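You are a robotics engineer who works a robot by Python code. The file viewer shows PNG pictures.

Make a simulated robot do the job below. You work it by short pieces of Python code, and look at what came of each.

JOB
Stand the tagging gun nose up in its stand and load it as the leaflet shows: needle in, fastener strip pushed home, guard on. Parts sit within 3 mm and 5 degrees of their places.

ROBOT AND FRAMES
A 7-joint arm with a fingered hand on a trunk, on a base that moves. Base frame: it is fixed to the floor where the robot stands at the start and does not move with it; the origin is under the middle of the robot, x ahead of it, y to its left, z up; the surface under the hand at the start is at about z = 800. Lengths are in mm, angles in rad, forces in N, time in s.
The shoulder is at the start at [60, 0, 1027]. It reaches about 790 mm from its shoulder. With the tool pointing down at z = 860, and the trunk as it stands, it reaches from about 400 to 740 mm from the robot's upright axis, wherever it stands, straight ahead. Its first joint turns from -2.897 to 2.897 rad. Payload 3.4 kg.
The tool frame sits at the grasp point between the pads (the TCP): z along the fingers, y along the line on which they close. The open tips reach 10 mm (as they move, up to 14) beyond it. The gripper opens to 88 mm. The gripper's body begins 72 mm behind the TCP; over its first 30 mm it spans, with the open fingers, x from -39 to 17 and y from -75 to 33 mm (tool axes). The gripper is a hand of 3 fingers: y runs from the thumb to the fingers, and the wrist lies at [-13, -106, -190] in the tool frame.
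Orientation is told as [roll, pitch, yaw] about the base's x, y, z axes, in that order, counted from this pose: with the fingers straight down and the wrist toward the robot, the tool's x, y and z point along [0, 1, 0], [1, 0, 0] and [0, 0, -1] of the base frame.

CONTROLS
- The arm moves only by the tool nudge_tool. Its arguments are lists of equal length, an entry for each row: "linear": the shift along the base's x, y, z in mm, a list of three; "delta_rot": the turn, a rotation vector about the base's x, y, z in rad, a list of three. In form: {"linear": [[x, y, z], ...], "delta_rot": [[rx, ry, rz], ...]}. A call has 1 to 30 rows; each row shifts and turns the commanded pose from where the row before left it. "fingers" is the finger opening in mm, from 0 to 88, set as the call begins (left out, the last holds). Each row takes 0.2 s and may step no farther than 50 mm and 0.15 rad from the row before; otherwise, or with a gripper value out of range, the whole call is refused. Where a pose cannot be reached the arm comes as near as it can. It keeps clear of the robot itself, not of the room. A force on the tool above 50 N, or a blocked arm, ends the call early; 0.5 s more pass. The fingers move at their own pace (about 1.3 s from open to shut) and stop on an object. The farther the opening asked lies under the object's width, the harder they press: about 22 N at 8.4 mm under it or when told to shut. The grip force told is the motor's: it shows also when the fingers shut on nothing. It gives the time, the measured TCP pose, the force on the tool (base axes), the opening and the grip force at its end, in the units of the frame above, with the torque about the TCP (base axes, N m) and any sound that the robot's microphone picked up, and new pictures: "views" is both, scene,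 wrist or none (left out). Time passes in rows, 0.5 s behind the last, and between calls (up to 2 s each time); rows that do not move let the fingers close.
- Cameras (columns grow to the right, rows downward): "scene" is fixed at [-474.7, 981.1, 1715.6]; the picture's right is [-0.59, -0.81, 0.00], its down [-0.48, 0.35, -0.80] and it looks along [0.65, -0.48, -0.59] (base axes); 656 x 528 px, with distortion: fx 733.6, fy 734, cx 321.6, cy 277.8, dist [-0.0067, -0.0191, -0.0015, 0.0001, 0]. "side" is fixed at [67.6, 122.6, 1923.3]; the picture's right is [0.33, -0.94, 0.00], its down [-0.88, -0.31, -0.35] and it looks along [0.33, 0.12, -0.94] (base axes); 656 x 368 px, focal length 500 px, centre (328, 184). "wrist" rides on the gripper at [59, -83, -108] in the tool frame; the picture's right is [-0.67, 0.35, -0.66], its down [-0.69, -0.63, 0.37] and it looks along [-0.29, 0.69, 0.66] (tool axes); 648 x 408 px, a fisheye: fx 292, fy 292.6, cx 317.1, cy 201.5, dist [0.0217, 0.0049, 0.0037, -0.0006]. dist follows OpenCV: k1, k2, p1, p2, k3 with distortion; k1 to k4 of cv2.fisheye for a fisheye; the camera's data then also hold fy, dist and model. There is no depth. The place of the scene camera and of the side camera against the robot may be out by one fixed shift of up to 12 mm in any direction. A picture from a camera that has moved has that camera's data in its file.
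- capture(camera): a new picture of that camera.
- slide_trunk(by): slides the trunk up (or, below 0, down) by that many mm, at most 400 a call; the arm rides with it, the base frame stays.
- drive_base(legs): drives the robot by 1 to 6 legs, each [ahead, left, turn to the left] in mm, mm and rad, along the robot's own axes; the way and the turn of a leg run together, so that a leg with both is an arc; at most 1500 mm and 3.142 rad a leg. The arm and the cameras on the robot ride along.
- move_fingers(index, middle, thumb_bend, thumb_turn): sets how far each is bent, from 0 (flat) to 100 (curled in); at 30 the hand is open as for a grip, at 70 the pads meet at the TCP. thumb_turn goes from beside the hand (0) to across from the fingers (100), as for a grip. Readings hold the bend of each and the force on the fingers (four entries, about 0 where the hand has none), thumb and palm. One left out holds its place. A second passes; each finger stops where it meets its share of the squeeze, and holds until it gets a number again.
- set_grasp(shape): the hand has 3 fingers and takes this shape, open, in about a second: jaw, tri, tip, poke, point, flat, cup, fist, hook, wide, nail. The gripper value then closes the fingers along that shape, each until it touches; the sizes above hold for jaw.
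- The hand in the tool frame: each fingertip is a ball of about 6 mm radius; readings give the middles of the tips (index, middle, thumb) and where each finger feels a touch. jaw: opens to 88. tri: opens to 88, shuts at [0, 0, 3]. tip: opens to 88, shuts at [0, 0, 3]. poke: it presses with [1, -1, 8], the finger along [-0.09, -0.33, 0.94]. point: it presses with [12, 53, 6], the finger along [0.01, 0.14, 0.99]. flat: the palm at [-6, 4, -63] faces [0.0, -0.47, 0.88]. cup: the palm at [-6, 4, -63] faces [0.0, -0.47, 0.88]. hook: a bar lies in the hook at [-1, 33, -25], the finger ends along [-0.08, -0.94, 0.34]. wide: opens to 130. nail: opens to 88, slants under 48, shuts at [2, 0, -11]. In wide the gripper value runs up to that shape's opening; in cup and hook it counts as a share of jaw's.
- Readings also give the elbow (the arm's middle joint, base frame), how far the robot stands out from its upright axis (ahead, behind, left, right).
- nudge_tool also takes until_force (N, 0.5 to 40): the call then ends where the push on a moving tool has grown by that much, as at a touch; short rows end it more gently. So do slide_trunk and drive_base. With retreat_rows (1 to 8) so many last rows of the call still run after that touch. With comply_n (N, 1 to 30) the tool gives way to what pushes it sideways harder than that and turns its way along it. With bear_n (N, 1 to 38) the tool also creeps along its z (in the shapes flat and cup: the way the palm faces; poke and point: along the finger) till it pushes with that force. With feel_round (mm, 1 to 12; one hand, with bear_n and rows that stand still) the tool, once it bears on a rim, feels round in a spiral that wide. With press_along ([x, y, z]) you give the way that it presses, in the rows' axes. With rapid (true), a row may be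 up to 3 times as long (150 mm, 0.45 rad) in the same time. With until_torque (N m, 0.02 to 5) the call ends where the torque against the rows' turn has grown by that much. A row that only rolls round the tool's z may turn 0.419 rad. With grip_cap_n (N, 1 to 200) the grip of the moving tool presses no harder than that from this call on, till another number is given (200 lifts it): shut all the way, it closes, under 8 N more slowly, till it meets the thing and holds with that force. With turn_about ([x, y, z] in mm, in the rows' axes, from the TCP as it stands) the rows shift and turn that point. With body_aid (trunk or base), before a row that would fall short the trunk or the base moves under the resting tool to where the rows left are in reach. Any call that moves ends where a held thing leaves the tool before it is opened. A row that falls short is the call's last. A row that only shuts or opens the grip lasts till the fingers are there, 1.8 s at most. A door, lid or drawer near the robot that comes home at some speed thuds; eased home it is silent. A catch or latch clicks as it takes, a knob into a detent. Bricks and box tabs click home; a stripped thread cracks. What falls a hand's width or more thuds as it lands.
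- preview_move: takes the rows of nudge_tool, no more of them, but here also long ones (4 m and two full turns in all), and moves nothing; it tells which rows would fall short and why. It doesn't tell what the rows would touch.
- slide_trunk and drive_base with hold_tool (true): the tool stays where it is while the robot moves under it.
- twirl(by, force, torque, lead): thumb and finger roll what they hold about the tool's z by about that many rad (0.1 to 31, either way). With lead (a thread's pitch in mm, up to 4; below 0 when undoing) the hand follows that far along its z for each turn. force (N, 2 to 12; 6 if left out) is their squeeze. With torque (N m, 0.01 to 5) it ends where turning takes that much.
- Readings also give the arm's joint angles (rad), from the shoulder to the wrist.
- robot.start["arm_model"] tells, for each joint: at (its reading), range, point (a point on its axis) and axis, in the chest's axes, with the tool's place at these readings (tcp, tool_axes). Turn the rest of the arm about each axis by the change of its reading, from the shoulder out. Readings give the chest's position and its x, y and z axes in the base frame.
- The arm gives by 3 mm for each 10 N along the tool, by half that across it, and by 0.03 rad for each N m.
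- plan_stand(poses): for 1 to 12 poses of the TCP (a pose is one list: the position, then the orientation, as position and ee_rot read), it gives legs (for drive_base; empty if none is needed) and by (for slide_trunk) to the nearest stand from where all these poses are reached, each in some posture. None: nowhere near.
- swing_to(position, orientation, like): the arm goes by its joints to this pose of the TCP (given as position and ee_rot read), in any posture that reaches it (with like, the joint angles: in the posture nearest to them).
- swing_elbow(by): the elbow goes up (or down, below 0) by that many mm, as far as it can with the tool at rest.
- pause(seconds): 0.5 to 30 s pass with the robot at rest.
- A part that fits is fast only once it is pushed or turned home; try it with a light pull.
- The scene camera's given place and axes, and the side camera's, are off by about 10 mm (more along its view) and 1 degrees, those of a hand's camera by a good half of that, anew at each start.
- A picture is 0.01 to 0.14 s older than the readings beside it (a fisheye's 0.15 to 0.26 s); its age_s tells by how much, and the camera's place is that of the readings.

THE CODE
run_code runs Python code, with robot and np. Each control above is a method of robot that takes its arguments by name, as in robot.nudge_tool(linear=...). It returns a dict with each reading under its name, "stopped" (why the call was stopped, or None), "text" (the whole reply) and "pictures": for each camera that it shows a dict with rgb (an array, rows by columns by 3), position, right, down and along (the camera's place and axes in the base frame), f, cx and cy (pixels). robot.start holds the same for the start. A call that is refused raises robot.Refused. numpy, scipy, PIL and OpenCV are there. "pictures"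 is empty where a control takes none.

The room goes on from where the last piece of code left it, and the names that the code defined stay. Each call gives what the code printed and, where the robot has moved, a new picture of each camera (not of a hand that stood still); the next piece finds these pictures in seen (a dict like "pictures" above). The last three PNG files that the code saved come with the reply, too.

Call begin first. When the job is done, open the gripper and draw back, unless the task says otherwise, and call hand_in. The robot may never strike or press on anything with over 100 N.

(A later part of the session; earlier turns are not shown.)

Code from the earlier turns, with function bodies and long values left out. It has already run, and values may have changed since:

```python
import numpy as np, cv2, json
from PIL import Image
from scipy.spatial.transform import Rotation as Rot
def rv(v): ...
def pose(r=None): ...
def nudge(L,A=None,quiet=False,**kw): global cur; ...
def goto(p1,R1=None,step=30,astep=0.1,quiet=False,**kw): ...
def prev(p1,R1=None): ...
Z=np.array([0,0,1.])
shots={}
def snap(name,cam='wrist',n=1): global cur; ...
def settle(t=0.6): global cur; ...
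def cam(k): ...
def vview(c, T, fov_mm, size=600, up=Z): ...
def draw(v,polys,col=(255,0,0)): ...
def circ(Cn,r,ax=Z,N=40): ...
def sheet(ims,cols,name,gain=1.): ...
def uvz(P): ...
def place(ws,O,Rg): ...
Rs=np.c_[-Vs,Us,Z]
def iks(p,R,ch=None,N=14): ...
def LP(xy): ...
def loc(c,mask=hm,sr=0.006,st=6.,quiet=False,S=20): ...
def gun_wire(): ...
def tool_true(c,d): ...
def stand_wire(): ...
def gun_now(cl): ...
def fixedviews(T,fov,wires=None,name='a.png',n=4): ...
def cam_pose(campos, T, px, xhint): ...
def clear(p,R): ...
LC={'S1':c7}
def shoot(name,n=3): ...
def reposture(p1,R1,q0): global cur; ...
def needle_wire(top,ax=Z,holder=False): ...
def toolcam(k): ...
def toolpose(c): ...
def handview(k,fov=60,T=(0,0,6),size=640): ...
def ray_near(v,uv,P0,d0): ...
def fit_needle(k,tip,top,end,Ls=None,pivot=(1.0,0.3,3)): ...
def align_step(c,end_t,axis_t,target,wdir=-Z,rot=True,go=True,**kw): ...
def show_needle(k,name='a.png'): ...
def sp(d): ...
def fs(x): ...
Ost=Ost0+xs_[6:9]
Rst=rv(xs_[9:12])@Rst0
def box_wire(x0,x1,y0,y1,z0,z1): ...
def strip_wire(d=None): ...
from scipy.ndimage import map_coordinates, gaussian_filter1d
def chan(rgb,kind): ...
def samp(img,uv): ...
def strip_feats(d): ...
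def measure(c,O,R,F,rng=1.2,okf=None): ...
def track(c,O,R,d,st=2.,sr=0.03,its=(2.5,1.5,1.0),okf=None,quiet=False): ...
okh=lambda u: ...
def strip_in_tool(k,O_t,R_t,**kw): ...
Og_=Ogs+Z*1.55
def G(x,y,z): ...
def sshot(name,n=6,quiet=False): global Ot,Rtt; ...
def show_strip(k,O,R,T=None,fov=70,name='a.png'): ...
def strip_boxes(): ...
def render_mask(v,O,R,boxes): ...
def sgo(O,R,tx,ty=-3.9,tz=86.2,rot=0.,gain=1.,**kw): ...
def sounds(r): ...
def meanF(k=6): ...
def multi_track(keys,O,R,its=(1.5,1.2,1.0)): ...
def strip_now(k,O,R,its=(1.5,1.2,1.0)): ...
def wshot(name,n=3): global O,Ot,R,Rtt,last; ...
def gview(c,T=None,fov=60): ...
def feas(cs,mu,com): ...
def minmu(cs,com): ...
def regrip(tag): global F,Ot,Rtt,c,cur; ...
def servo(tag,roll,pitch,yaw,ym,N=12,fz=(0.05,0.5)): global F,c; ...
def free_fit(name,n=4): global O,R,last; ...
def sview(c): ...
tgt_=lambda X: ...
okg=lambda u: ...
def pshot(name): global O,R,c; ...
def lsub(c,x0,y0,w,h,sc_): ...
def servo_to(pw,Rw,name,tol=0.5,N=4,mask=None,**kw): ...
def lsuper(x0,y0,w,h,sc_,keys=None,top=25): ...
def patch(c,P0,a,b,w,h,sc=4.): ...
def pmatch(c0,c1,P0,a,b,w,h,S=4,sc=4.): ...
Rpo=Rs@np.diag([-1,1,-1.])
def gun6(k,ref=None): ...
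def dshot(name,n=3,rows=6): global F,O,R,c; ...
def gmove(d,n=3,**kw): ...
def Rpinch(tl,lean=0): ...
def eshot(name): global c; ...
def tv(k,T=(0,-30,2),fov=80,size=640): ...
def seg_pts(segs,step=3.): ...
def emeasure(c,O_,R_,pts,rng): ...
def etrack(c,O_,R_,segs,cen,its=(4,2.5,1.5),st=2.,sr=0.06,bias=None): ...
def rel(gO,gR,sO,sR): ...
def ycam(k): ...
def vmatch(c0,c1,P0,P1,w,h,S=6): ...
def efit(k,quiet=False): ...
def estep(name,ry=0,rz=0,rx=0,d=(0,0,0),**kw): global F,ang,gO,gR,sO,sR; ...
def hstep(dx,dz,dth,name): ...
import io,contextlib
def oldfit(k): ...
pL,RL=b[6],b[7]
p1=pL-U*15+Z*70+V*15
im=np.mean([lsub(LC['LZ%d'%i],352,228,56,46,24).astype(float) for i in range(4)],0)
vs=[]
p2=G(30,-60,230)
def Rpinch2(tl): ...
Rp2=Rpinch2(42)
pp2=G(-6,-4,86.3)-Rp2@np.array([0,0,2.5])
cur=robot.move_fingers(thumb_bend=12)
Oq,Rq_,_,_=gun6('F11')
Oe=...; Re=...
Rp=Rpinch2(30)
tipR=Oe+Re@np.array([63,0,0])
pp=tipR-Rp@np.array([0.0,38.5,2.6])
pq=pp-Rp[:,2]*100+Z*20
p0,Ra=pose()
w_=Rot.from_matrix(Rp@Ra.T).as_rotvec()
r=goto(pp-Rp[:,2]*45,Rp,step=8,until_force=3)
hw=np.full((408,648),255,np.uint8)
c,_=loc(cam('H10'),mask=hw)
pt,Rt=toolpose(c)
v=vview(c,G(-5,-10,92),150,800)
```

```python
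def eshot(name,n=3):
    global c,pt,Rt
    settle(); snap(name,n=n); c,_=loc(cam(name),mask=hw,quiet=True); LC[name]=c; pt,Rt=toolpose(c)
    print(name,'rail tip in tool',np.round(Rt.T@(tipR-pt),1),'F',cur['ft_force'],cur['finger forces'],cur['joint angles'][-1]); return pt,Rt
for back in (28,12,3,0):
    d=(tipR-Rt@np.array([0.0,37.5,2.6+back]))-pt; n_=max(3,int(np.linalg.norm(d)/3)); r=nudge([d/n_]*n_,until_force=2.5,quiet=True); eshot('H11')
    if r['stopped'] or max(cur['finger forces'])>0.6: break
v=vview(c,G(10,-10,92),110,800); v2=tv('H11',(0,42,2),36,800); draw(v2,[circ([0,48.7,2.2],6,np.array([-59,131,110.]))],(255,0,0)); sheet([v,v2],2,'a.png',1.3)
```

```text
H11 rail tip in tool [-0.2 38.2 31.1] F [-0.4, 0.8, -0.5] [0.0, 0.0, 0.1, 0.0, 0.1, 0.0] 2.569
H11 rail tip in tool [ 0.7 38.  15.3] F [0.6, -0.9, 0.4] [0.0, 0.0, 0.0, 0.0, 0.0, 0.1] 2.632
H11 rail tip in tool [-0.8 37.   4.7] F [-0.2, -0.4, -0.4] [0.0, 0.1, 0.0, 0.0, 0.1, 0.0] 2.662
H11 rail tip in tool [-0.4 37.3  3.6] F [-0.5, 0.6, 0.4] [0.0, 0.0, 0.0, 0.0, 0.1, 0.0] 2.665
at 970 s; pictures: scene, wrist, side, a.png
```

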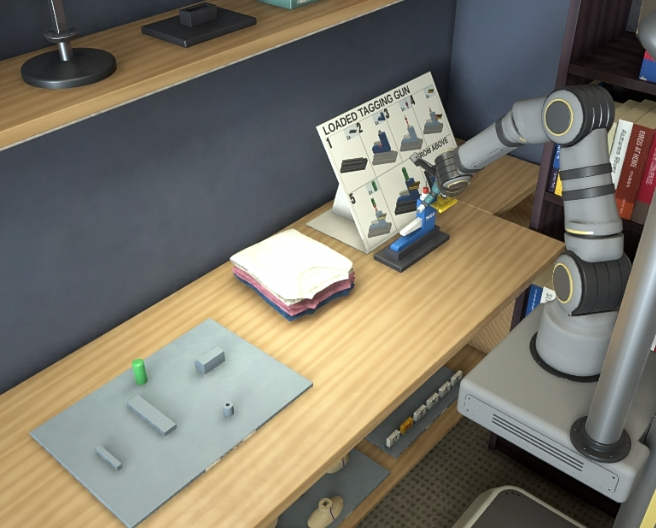

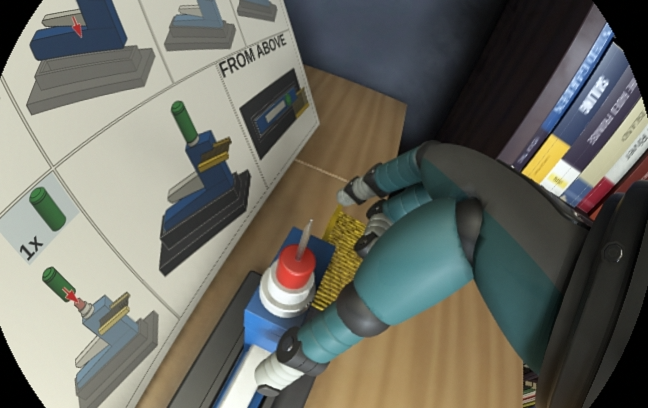

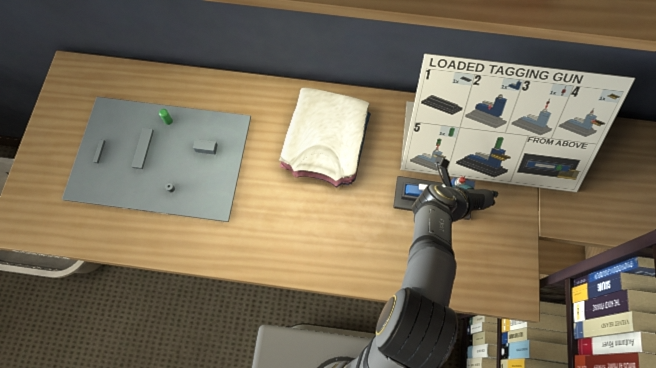

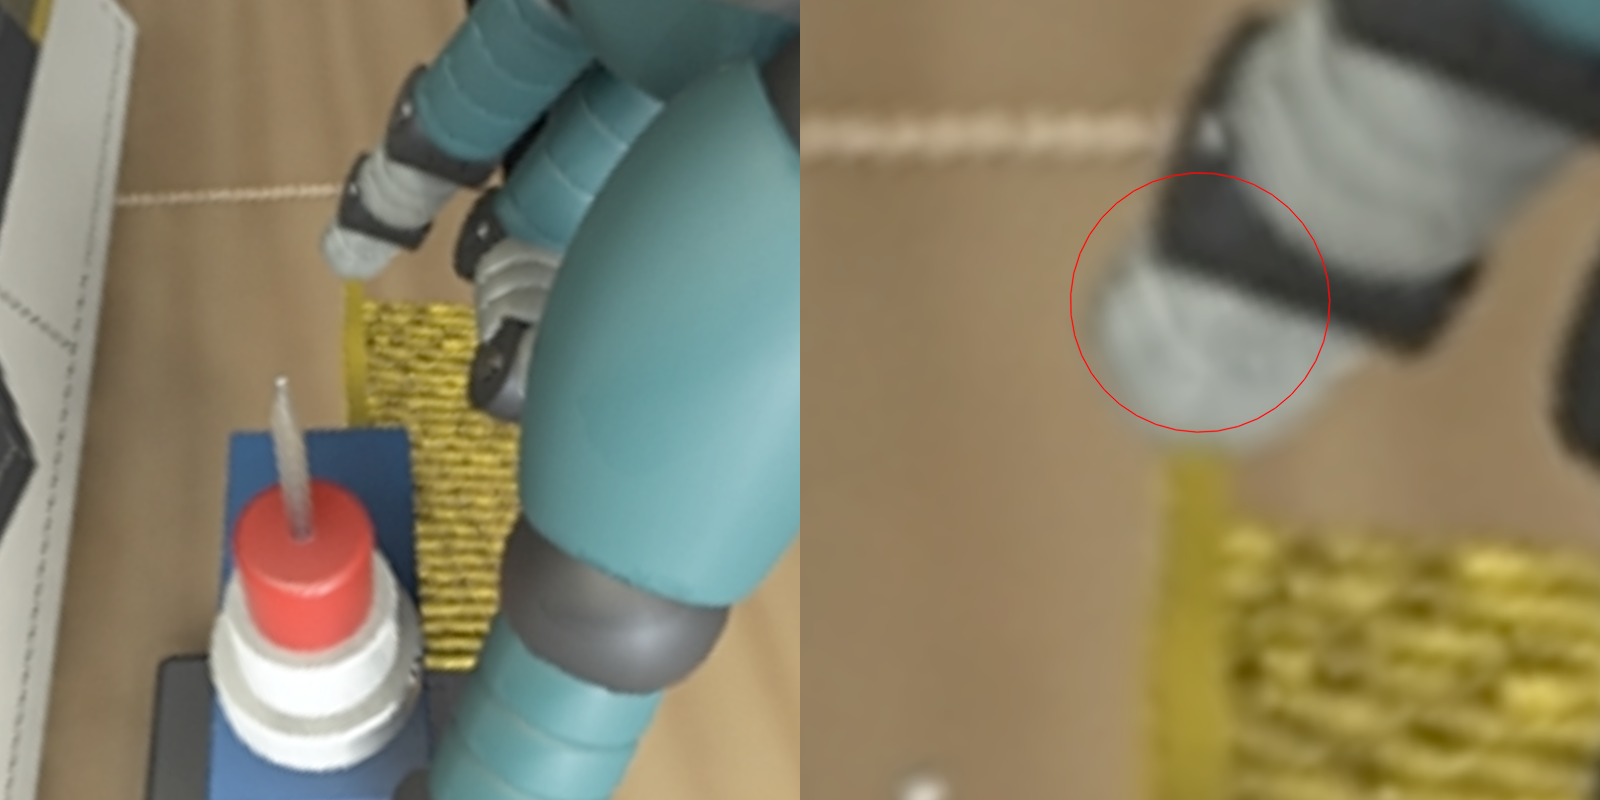

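```python
def railfit(k,show=None):
    c=LC[k]; sc=8.
    a=patch(c,G(20,-3.5,90.3),Rs[:,0],Rs[:,1],50,20,sc).astype(float)   # rows: y from -13.5 to 6.5
    yel=(a[...,0]+a[...,1])/2-a[...,2]; pts=[]
    for X in np.arange(10,33,2.):
        col=yel[:,int((X+5-1)*sc):int((X+5+1)*sc)].mean(1); g=-gaussian_filter1d(col,3,order=1); lo=int(7*sc); i=lo+np.argmax(g[lo:-8])
        pts.append((X,-13.5+(i+.5*(g[i-1]-g[i+1])/(g[i-1]-2*g[i]+g[i+1]))/sc))
    pts=np.array(pts); m,b=np.polyfit(pts[:,0],pts[:,1],1); res=np.std(pts[:,1]-m*pts[:,0]-b)
    t=patch(c,G(-8,0,102),Rs[:,0],Rs[:,1],24,34,sc).astype(float); bl=t[...,2]-t[...,0]
    col=bl[:,int(8*sc):int(16*sc)].mean(1); g=-gaussian_filter1d(col,3,order=1); i=int(22*sc)+np.argmax(g[int(22*sc):]); yfar=-17+i/sc
    row=bl[int(12*sc):int(24*sc)].mean(0); g=-gaussian_filter1d(row,3,order=1); xr=-20+np.argmax(g)/sc
    print('   rail yaw %.1f (res %.2f)  far edge at x=33: %.1f rel. to barrel; barrel y %.1f, right face x %.1f'%(np.degrees(m),res,m*33+b-(yfar-11),yfar-11,xr))
    return np.degrees(m),m*33+b-(yfar-11)
railfit('H11')
d=(tipR-Rt@np.array([-0.4,41.0,3.0]))-pt; nudge([d/4]*4,until_force=2.5,quiet=True); eshot('H12'); railfit('H12')
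r=nudge([[0,0,0]]*3,fingers=88,grip_cap_n=4,quiet=True); print(r['fingertips'],r['finger forces'],r.get('touch')); eshot('H13'); railfit('H13')
r=nudge([[0,0,0]]*6,fingers=74,grip_cap_n=4,quiet=True); print(r['fingertips'],r['finger forces'],r.get('touch'),r['gripper_width'],Rs.T@np.array(r['mean force']),sounds(r)); eshot('H14',2); railfit('H14')
sheet([vview(LC[k],G(10,-5,90),80,640) for k in ('H13','H14')],2,'a.png',1.3)
```

```text
rail yaw -9.2 (res 1.76)  far edge at x=33: -3.9 rel. to barrel; barrel y 0.5, right face x -2.2
H12 rail tip in tool [ 0.7 40.3  2.7] F [-0.4, 0.5, 0.1] [0.0, 0.1, 0.0, 0.0, 0.1, 0.0] 2.681
   rail yaw -2.9 (res 0.23)  far edge at x=33: -2.9 rel. to barrel; barrel y 0.1, right face x -2.2
[[0.0, 49.5, 2.0], [-7.0, -3.1, -38.9], [0.2, -49.7, 1.8]] [0.1, 0.0, 0.0, 0.0, 0.9, 0.0] [None, None, [3.7, -40.6, -6.4]]
H13 rail tip in tool [ 0.8 40.4  2.9] F [-0.8, 1.2, -0.1] [0.0, 0.0, 0.1, 0.1, 0.9, 0.0] 2.679
   rail yaw 7.6 (res 1.72)  far edge at x=33: 8.5 rel. to barrel; barrel y -6.0, right face x 0.1
[[-0.6, 43.6, 2.4], [-6.7, -2.9, -45.8], [-1.4, -46.6, 2.2]] [4.3, 0.0, 0.0, 0.1, 3.0, 0.1] [[0.2, 39.6, 1.6], None, [1.4, -41.9, 0.7]] 77.3 [ 0.47 -0.84 -0.45] []
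H14 rail tip in tool [ 0.8 40.6  2.9] F [-0.6, -1.9, -0.4] [4.4, 0.0, 0.0, 0.0, 3.2, 0.0] 2.684
   rail yaw 5.6 (res 1.63)  far edge at x=33: 7.3 rel. to barrel; barrel y -5.0, right face x -0.9
at 977 s; pictures: scene, wrist, side, a.png
```

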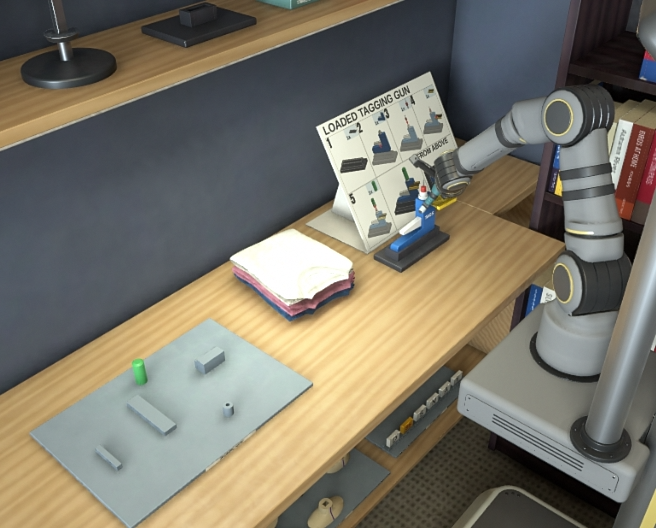

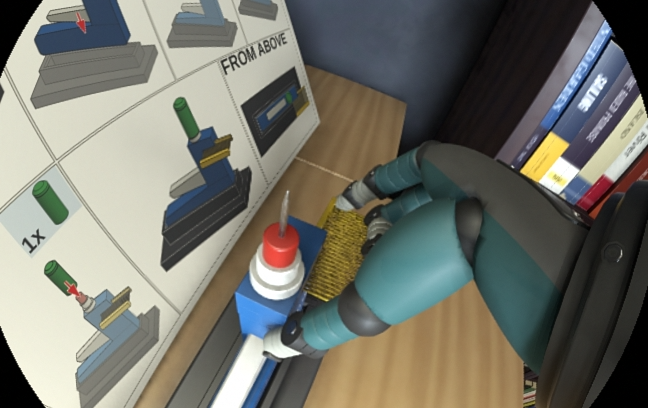

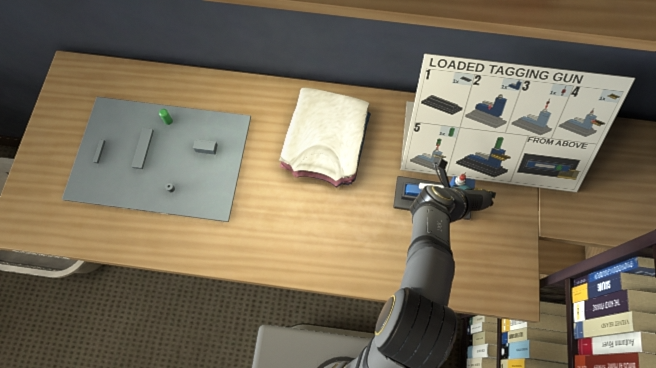

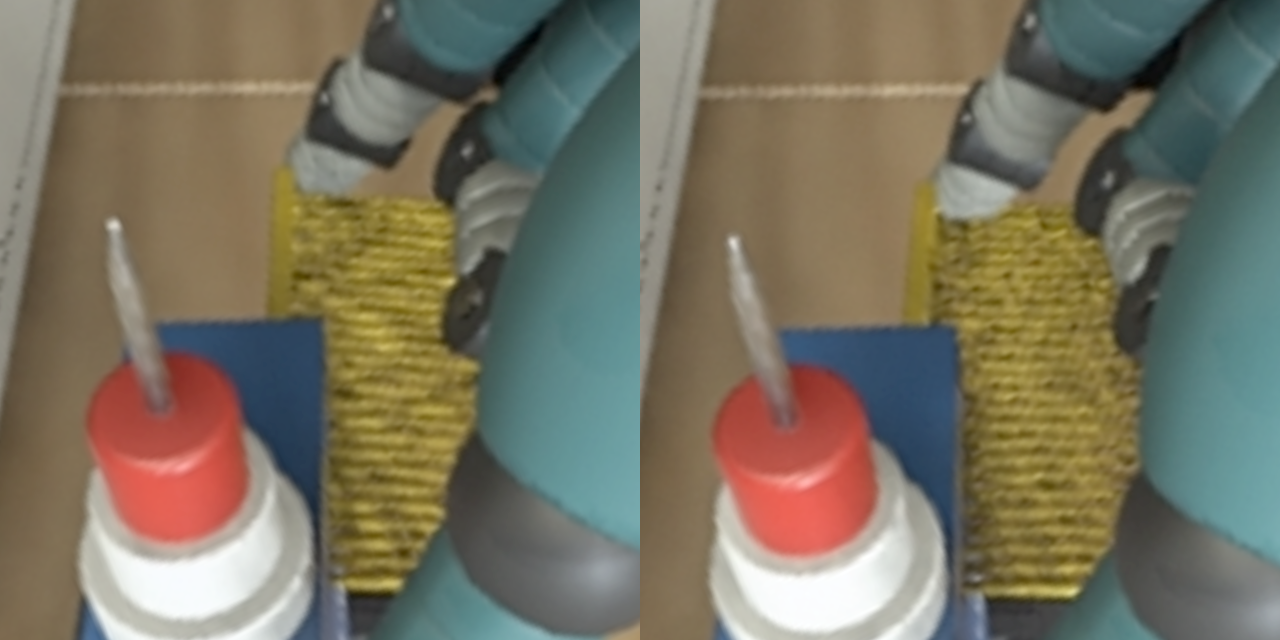

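```python
r=nudge([[0,0,0]]*4,fingers=88,quiet=True); cur=robot.move_fingers(thumb_bend=12); print(cur['fingertips'],cur['finger forces'],sounds(cur))
eshot('H15')
v=vview(c,G(-5,-5,95),110,640); draw(v,place(strip_wire(),Oe,Re)); draw(v,place(gun_wire(),Oq,Rq_),(0,255,0))
v2=vview(LC['H14'],G(-42,-5,95),70,640); v3=vview(LC['H13'],G(-42,-5,95),70,640)
v4=vview(toolcam('E2'),np.array([0,-45,-10.]),70,640,up=np.array([0,0,-1.]))
sheet([v,v3,v2,v4],2,'a.png',1.3)
```

```text
[[-0.8, 49.8, 2.0], [-7.1, -3.1, -39.4], [1.3, -59.6, -3.5]] [0.0, 0.1, 0.0, 0.1, 0.1, 0.0] []
H15 rail tip in tool [ 0.7 41.   2.7] F [-0.1, -0.6, 0.1] [0.1, 0.0, 0.0, 0.1, 0.0, 0.0] 2.681
at 980 s; pictures: scene, wrist, side, a.png
```

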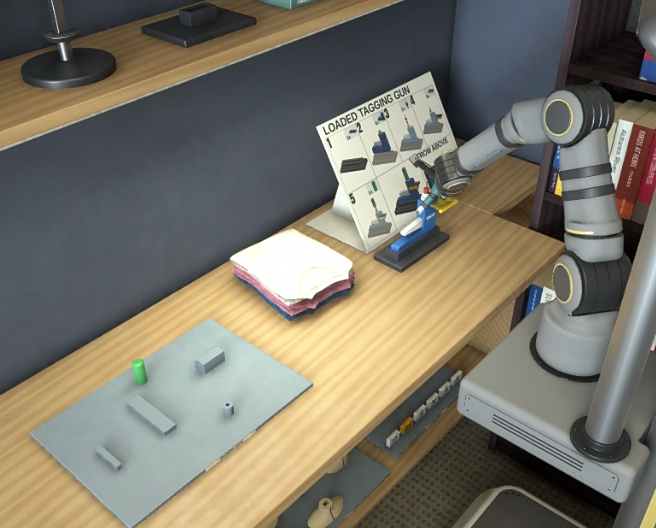

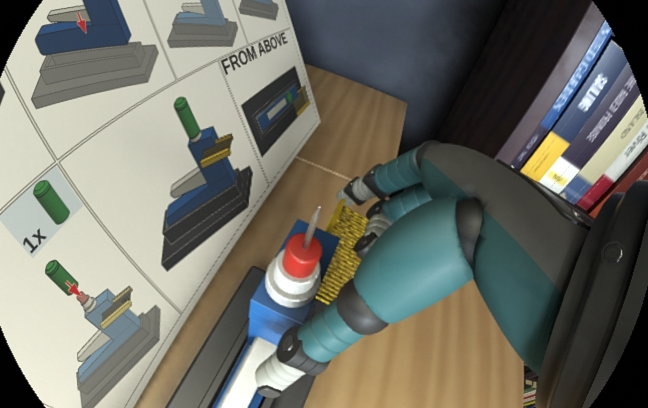

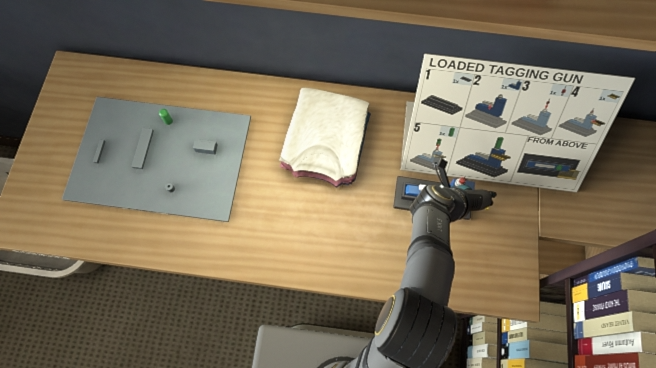

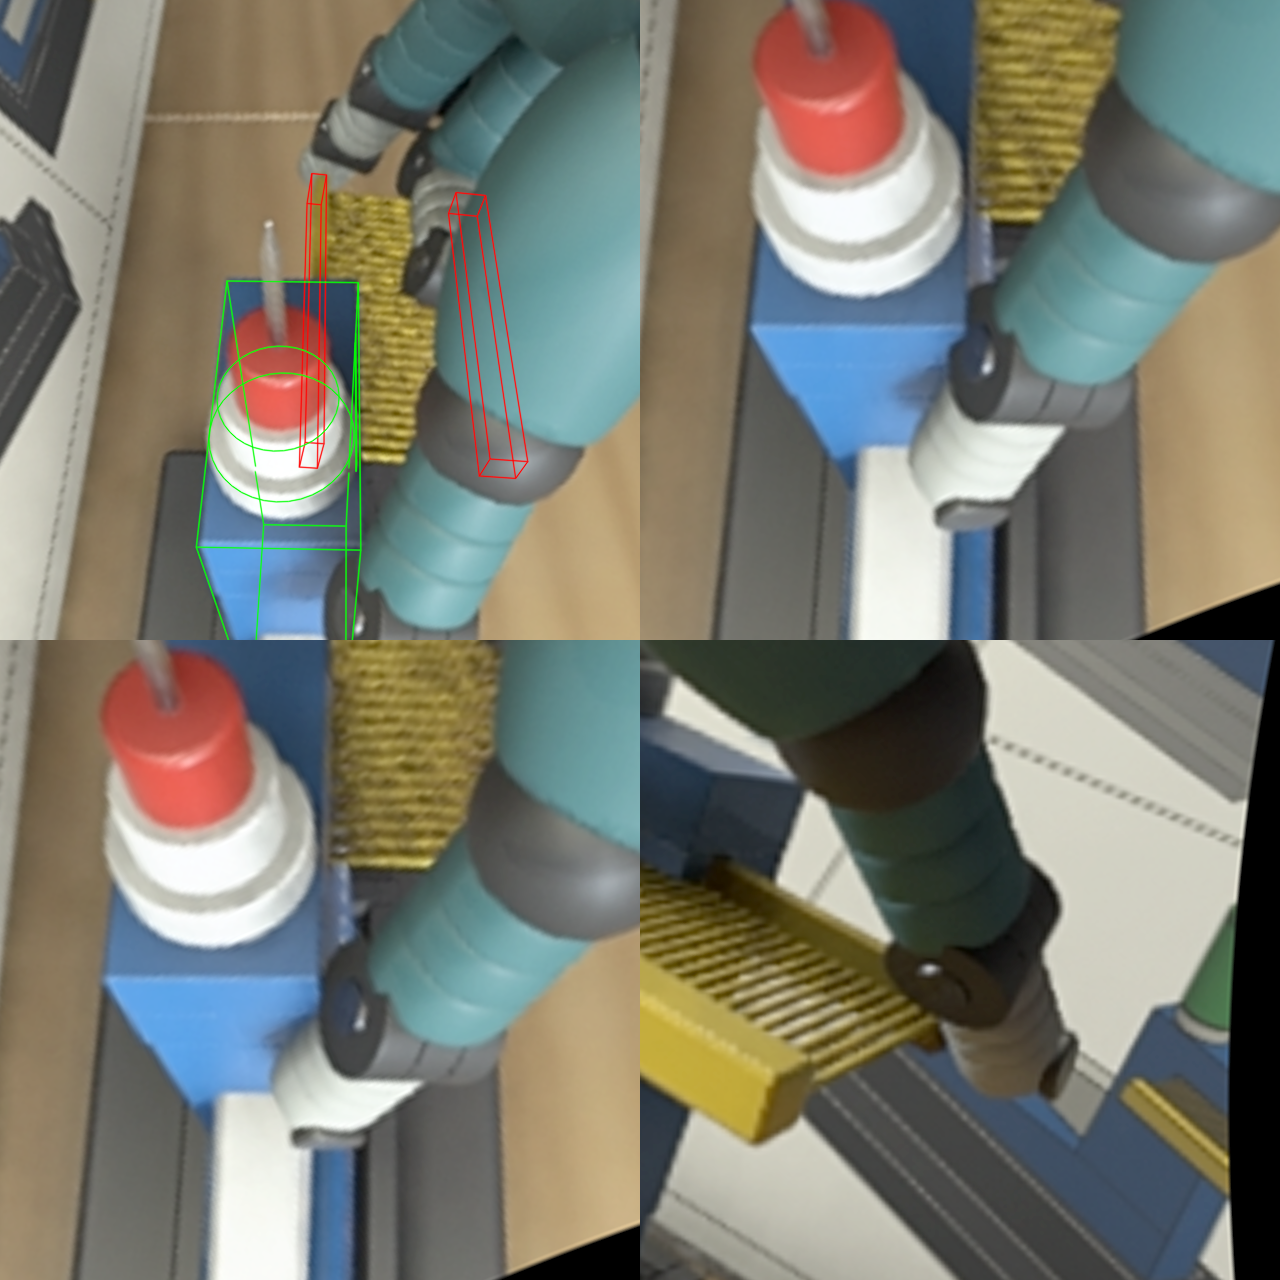

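```python
cur=robot.move_fingers(thumb_bend=0); print(cur['fingertips'])
w_=Rt@np.array([-0.06,0,0.075]); r=nudge([[0,0,0]]*6,[w_/6]*6,turn_about=list(map(float,Rt@np.array([0,43,2.6]))),until_force=2.5,quiet=True)
eshot('H16')
def rview(k): 
    v=vview(LC[k],G(-8,-4,95),110,640); draw(v,place(strip_wire()[:6],Oe,Re)); draw(v,place(gun_wire()[:9],Oq,Rq_),(0,255,0)); return v
r=nudge([[0,0,0]]*3,fingers=88,quiet=True); print(r['fingertips'],r['finger forces'],r.get('touch')); eshot('H17')
sheet([rview('H16'),rview('H17')],2,'a.png',1.3)
```

```text
[[-0.8, 49.8, 2.0], [-7.1, -3.1, -39.4], [-1.2, -64.5, -5.0]]
H16 rail tip in tool [-0.3 40.9  2.5] F [-0.8, -0.6, 1.3] [0.0, 0.0, 0.0, 0.0, 0.1, 0.0] 2.709
[[-0.8, 48.8, 2.1], [-7.1, -3.1, -39.4], [0.6, -48.9, 1.0]] [0.1, 0.0, 0.0, 0.1, 1.3, 0.1] [None, None, [0.4, -38.2, -19.2]]
H17 rail tip in tool [-0.2 41.3  3.3] F [0.1, 0.8, 0.8] [0.3, 0.1, 0.0, 0.1, 1.3, 0.1] 2.707
at 986 s; pictures: scene, wrist, side, a.png
```

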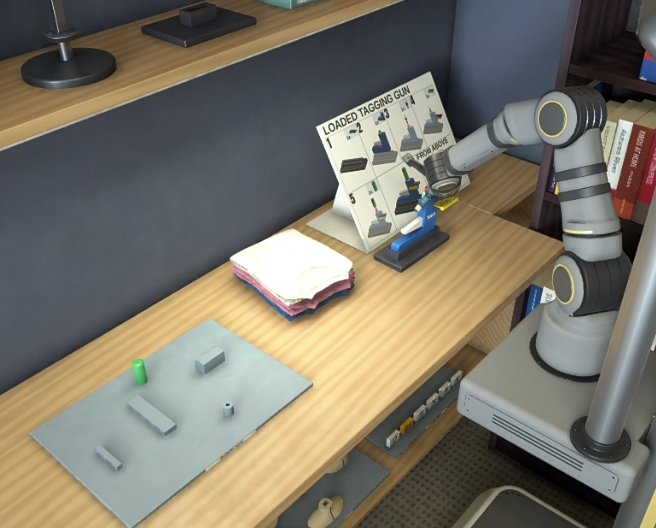

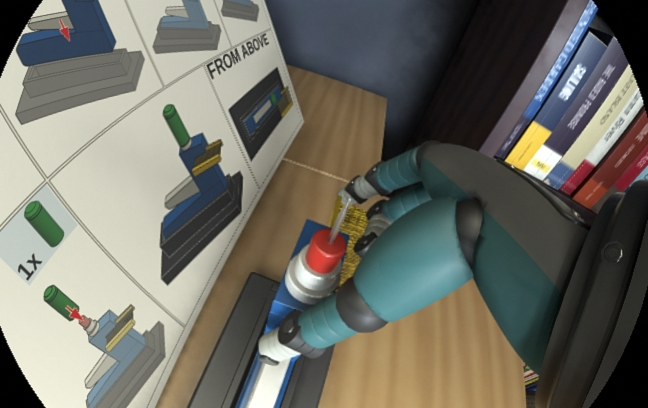

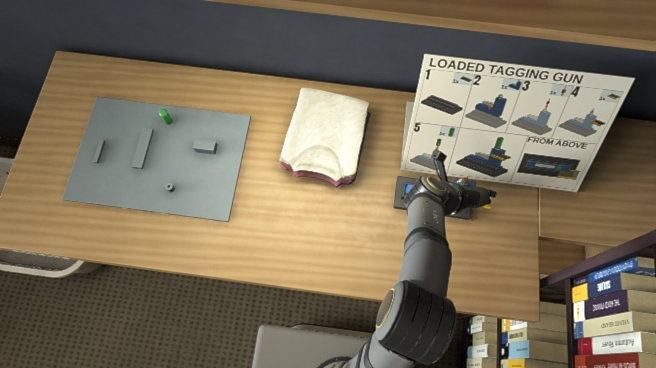

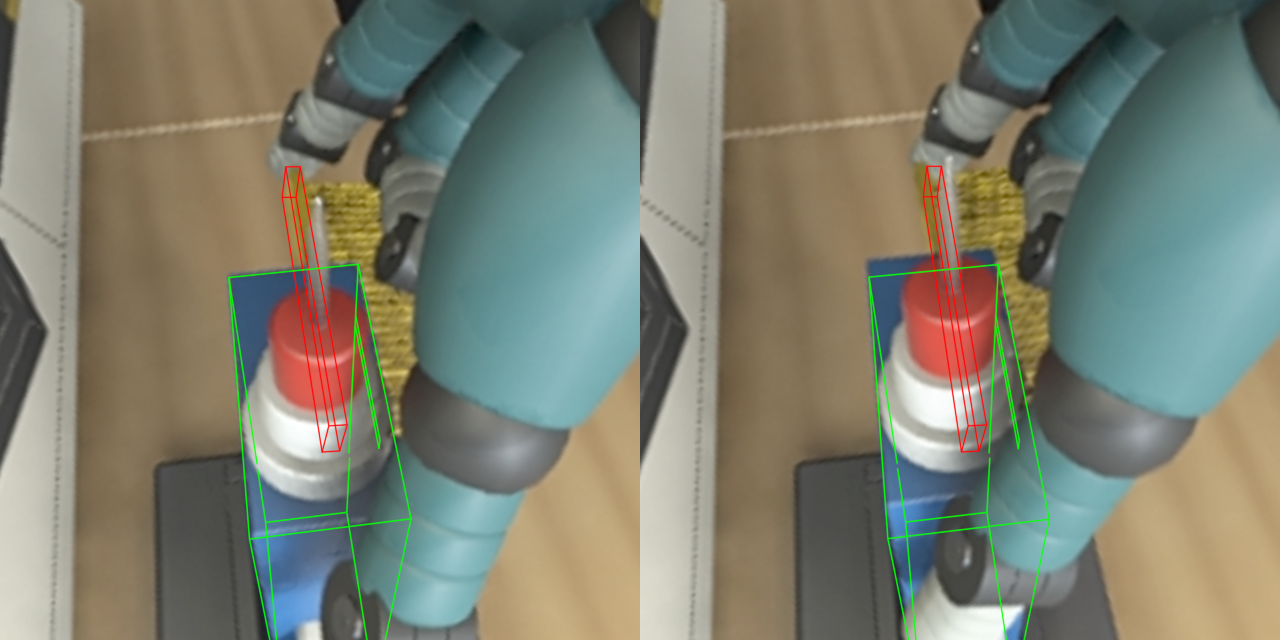

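```python
r=nudge([Rt@np.array([0.3,-3.0,0])/5]*5,until_force=3,quiet=True); eshot('H18'); print(cur['fingertips'],cur.get('touch'))
r=nudge([[0,0,0]]*6,fingers=78,grip_cap_n=4,quiet=True); print(r['fingertips'],r['finger forces'],r.get('touch'),r['gripper_width'],Rs.T@np.array(r['mean force']),sounds(r)); eshot('H19',2)
def zview(k):
    v=vview(LC[k],G(15,-4,92),60,640); draw(v,place(strip_wire()[:6],Oe,Re)); draw(v,place(gun_wire()[:9],Oq,Rq_),(0,255,0)); return v
sheet([rview('H18'),rview('H19'),vview(LC['H18'],G(15,-4,92),60,640),vview(LC['H19'],G(15,-4,92),60,640)],2,'a.png',1.3)
```

```text
H18 rail tip in tool [-0.1 44.2  2.7] F [-0.3, -0.5, 0.0] [0.1, 0.1, 0.0, 0.0, 0.8, 0.1] 2.714
[[-0.5, 50.8, 1.4], [-7.1, -3.1, -39.4], [0.7, -45.1, 2.1]] [None, None, [1.6, -36.2, -18.8]]
[[0.2, 46.6, 1.6], [-7.1, -3.1, -39.4], [0.5, -45.3, 2.1]] [7.4, 0.0, 0.0, 0.1, 5.6, 0.0] [[0.8, 44.2, 4.0], None, [1.3, -36.8, -18.7]] 74.8 [ 1.05 -0.88  1.56] []
H19 rail tip in tool [-0.5 43.1  3.4] F [0.2, -2.0, 3.1] [8.2, 0.1, 0.1, 0.0, 5.6, 0.0] 2.716
at 991 s; pictures: scene, wrist, side, a.png
```

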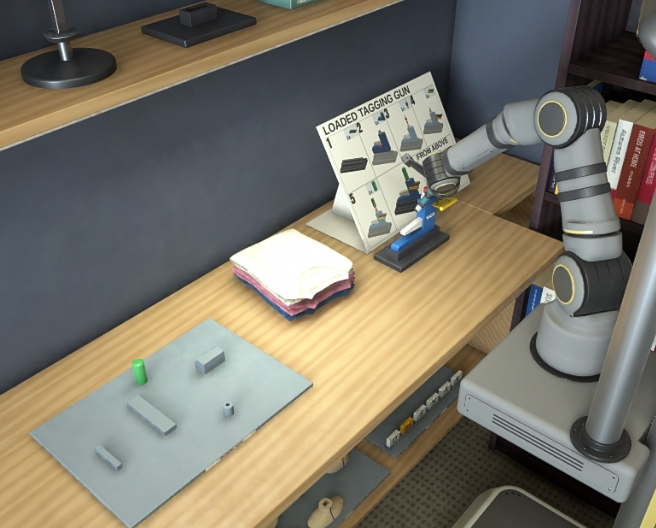

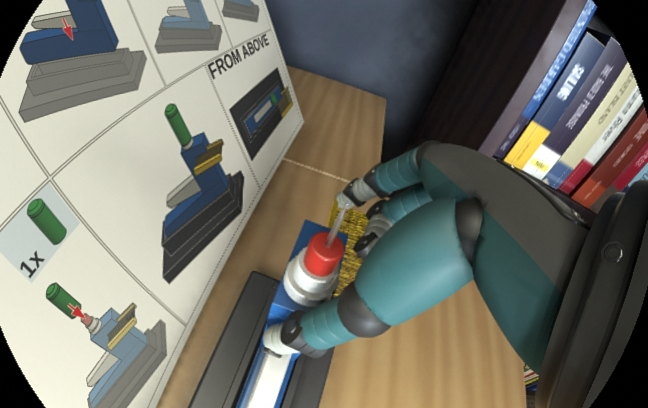

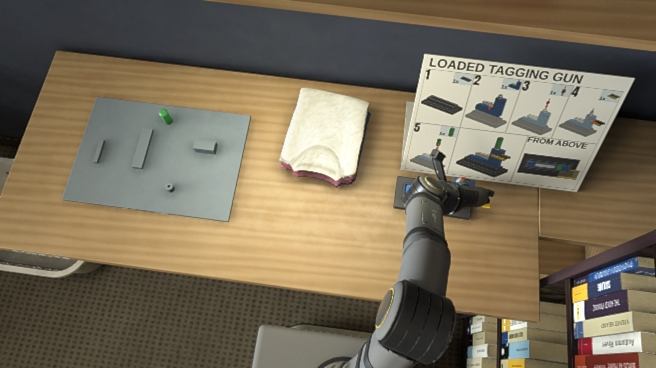

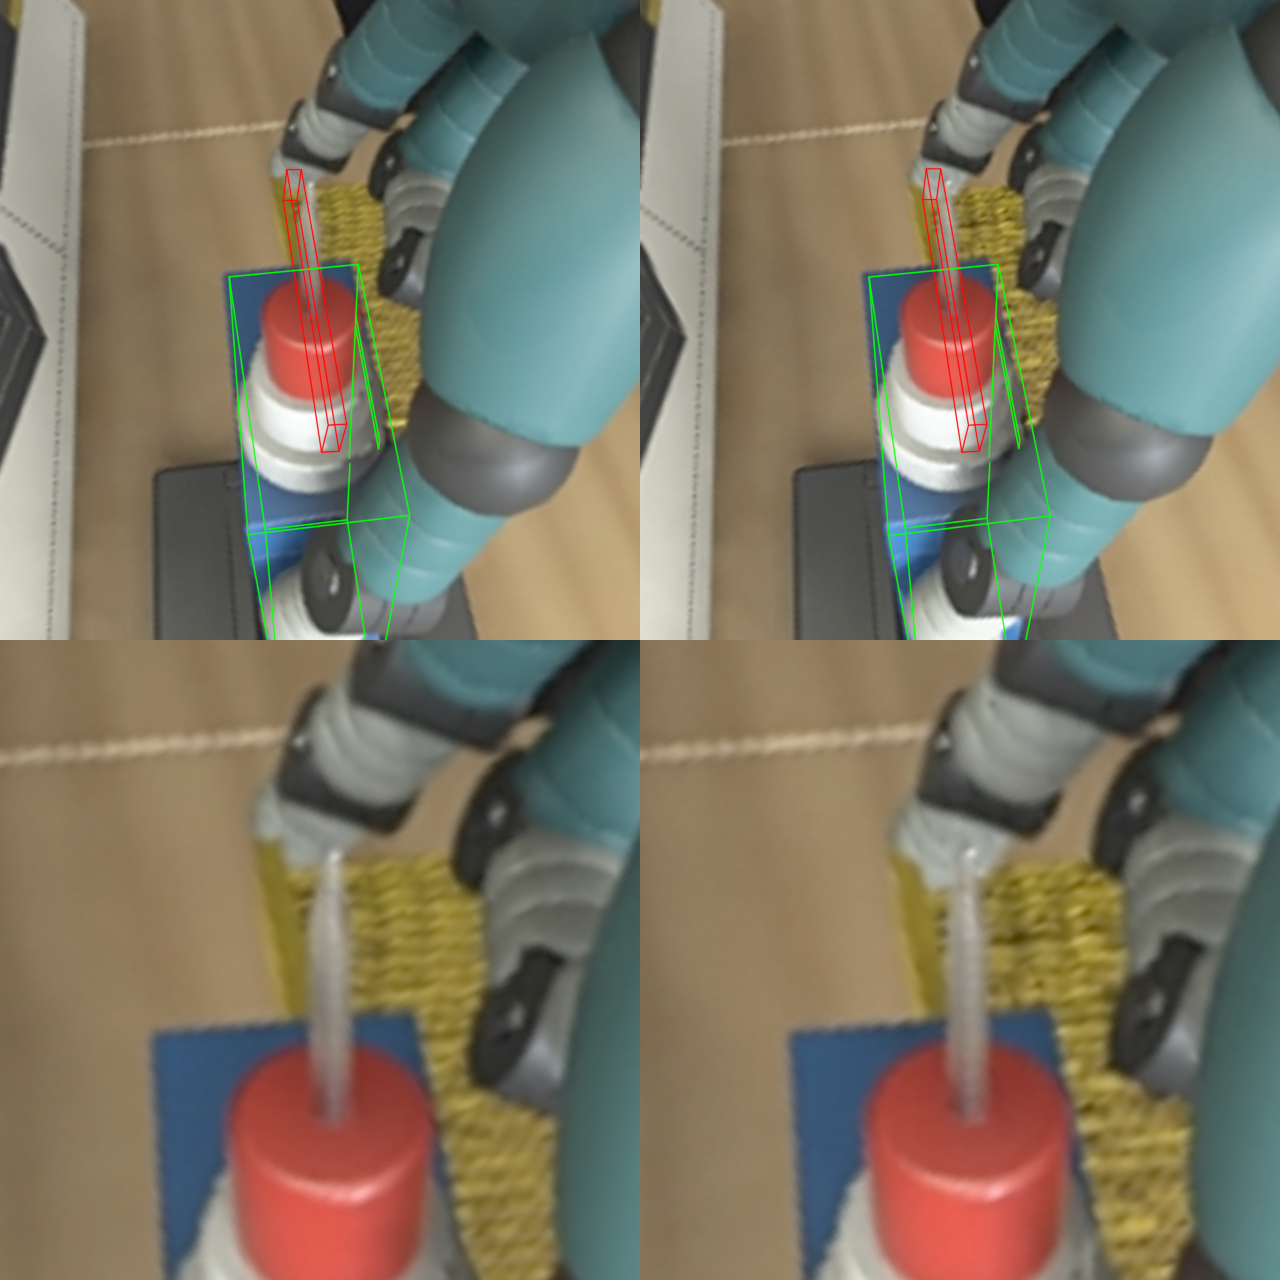

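```python
r=nudge([[0,0,0]]*3,fingers=88,quiet=True); cur=robot.move_fingers(thumb_bend=0); print(cur['finger forces'],sounds(cur))
nudge([(Rt@np.array([0,3.5,0])+Rs[:,1]*2.0)/4]*4,quiet=True,until_force=3); eshot('H20')
def zv(k): 
    v=vview(LC[k],G(20,-3,90),50,640); draw(v,[np.array([G(0,y,z),G(40,y,z)]) for y,z in ((-2.1,90.3),(-5.1,90.3))],(255,0,0)); draw(v,place(gun_wire()[:9],Oq,Rq_),(0,255,0)); return v
r=nudge([Rs[:,0]*-0.5]*8,until_force=2,quiet=True); eshot('H21'); print(cur.get('touch'))
sheet([zv('H20'),zv('H21')],2,'a.png',1.3)
```

```text
[0.1, 0.0, 0.0, 0.0, 0.0, 0.0] []
H20 rail tip in tool [-1.5 40.3  1. ] F [-0.3, 0.0, 0.1] [0.0, 0.0, 0.0, 0.0, 0.0, 0.0] 2.707
H21 rail tip in tool [-1.7 43.7  1.1] F [-0.3, -0.4, -0.1] [0.2, 0.0, 0.1, 0.1, 0.0, 0.1] 2.709
None
at 1002 s; pictures: scene, wrist, side, a.png
```

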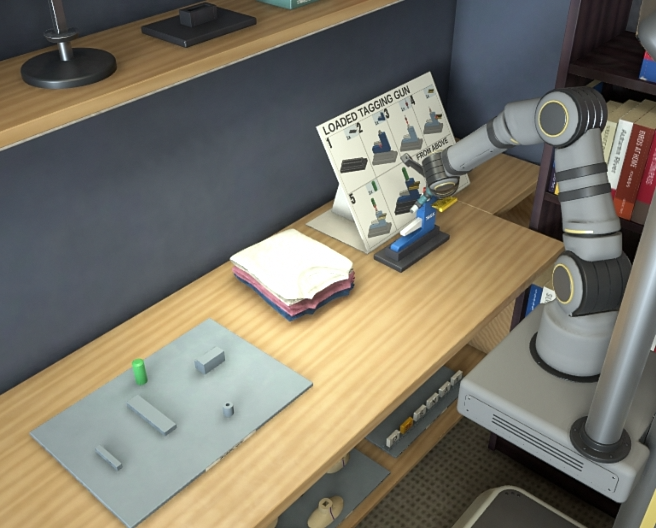

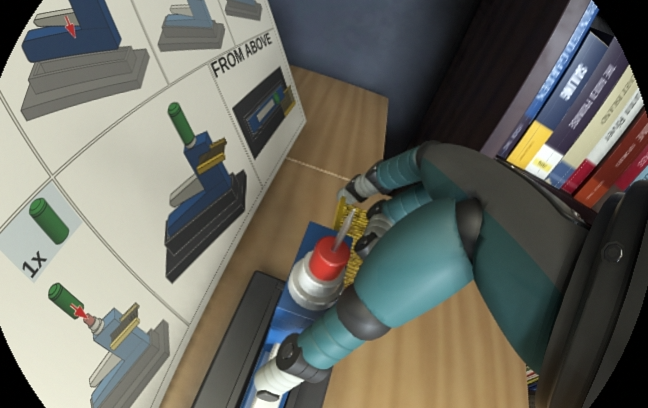

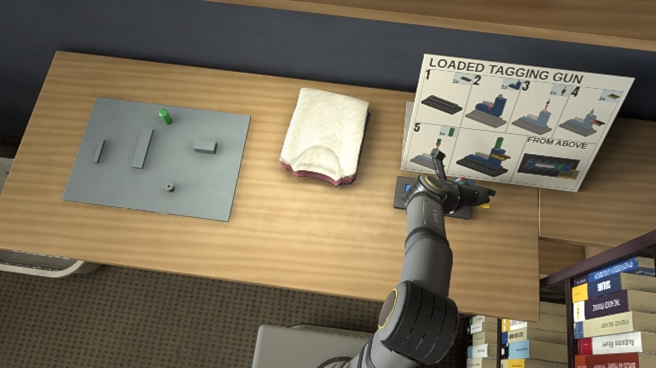

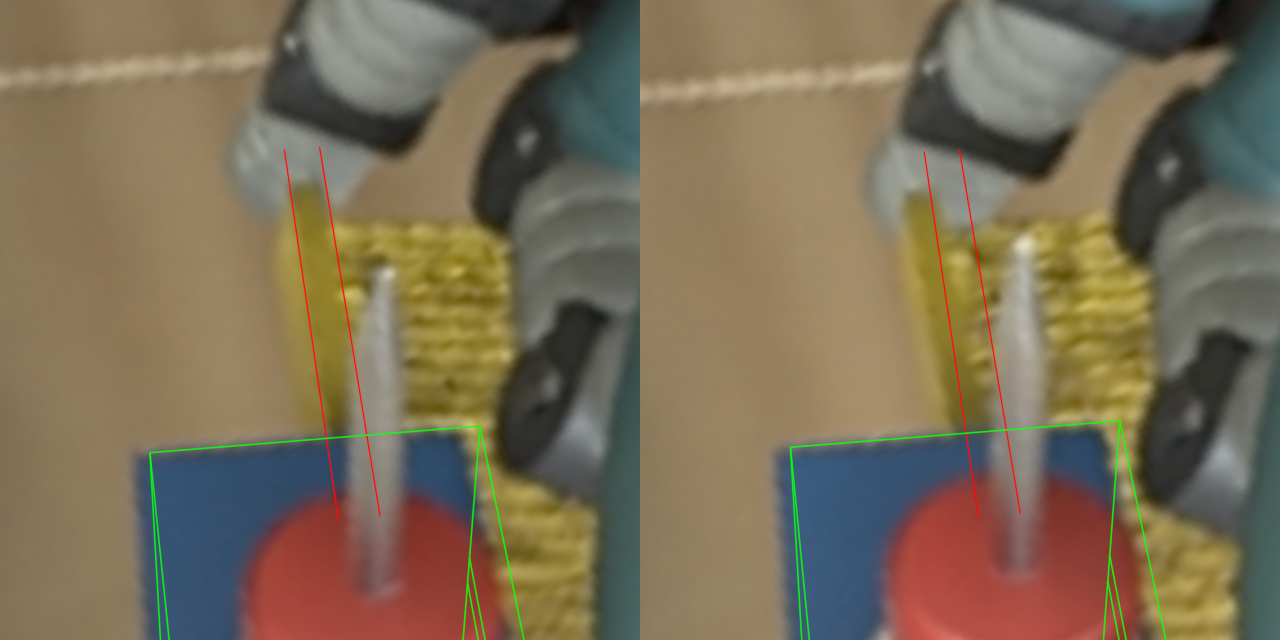

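```python
def zv(k):
    c=LC[k]; sc=8.
    t=patch(c,G(-8,0,102),Rs[:,0],Rs[:,1],24,34,sc).astype(float); bl=t[...,2]-t[...,0]
    col=bl[:,int(12*sc):int(16*sc)].mean(1); g=-gaussian_filter1d(col,3,order=1); i=int(22*sc)+np.argmax(g[int(22*sc):]); yb=-17+i/sc-11
    a=patch(c,G(20,-3.5,90.2),Rs[:,0],Rs[:,1],50,20,sc).astype(float); yel=(a[...,0]+a[...,1])/2-a[...,2]; ys=[]
    for X in (14,22,30,33):
        col=yel[:,int((X+4)*sc):int((X+6)*sc)].mean(1); g=-gaussian_filter1d(col,3,order=1); lo=int(9*sc); ys.append(round(-13.5+(lo+np.argmax(g[lo:-8]))/sc-yb,1))
    print('   ',k,'barrel y %.1f'%yb,'rail far edge rel. barrel (nominal -2.1):',ys)
    v=vview(c,G(20,-3,90),50,640); draw(v,[np.array([G(0,y+yb,z),G(40,y+yb,z)]) for y,z in ((-2.1,90.3),(-5.1,90.3))],(255,0,0)); return v
r=nudge([[0,0,0]]*6,fingers=79,grip_cap_n=4,quiet=True); print(r['fingertips'],r['finger forces'],r.get('touch'),r['gripper_width'],Rs.T@np.array(r['mean force']),sounds(r)); eshot('H22',2)
sheet([zv(k) for k in ('H19','H20','H21','H22')],2,'a.png',1.3)
```

```text
[[-0.5, 47.9, 2.0], [-7.1, -3.1, -39.4], [-0.2, -47.5, 2.2]] [5.0, 0.1, 0.1, 0.0, 5.2, 0.0] [[1.3, 45.6, 2.8], None, [1.5, -35.6, -17.8]] 78.1 [-0.29 -0.78  1.19] []
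H22 rail tip in tool [-1.3 43.6  2.9] F [-1.0, -1.3, 2.2] [6.2, 0.0, 0.0, 0.0, 5.0, 0.0] 2.71
    H19 barrel y 0.9 rail far edge rel. barrel (nominal -2.1): [np.float64(0.4), np.float64(0.9), np.float64(0.4), np.float64(4.0)]
    H20 barrel y 0.8 rail far edge rel. barrel (nominal -2.1): [np.float64(-1.1), np.float64(-1.1), np.float64(-1.6), np.float64(-2.2)]
    H21 barrel y 0.8 rail far edge rel. barrel (nominal -2.1): [np.float64(0.0), np.float64(0.1), np.float64(-0.1), np.float64(-0.5)]
    H22 barrel y 1.2 rail far edge rel. barrel (nominal -2.1): [np.float64(0.2), np.float64(0.5), np.float64(0.6), np.float64(0.4)]
at 1005 s; pictures: scene, wrist, side, a.png
```

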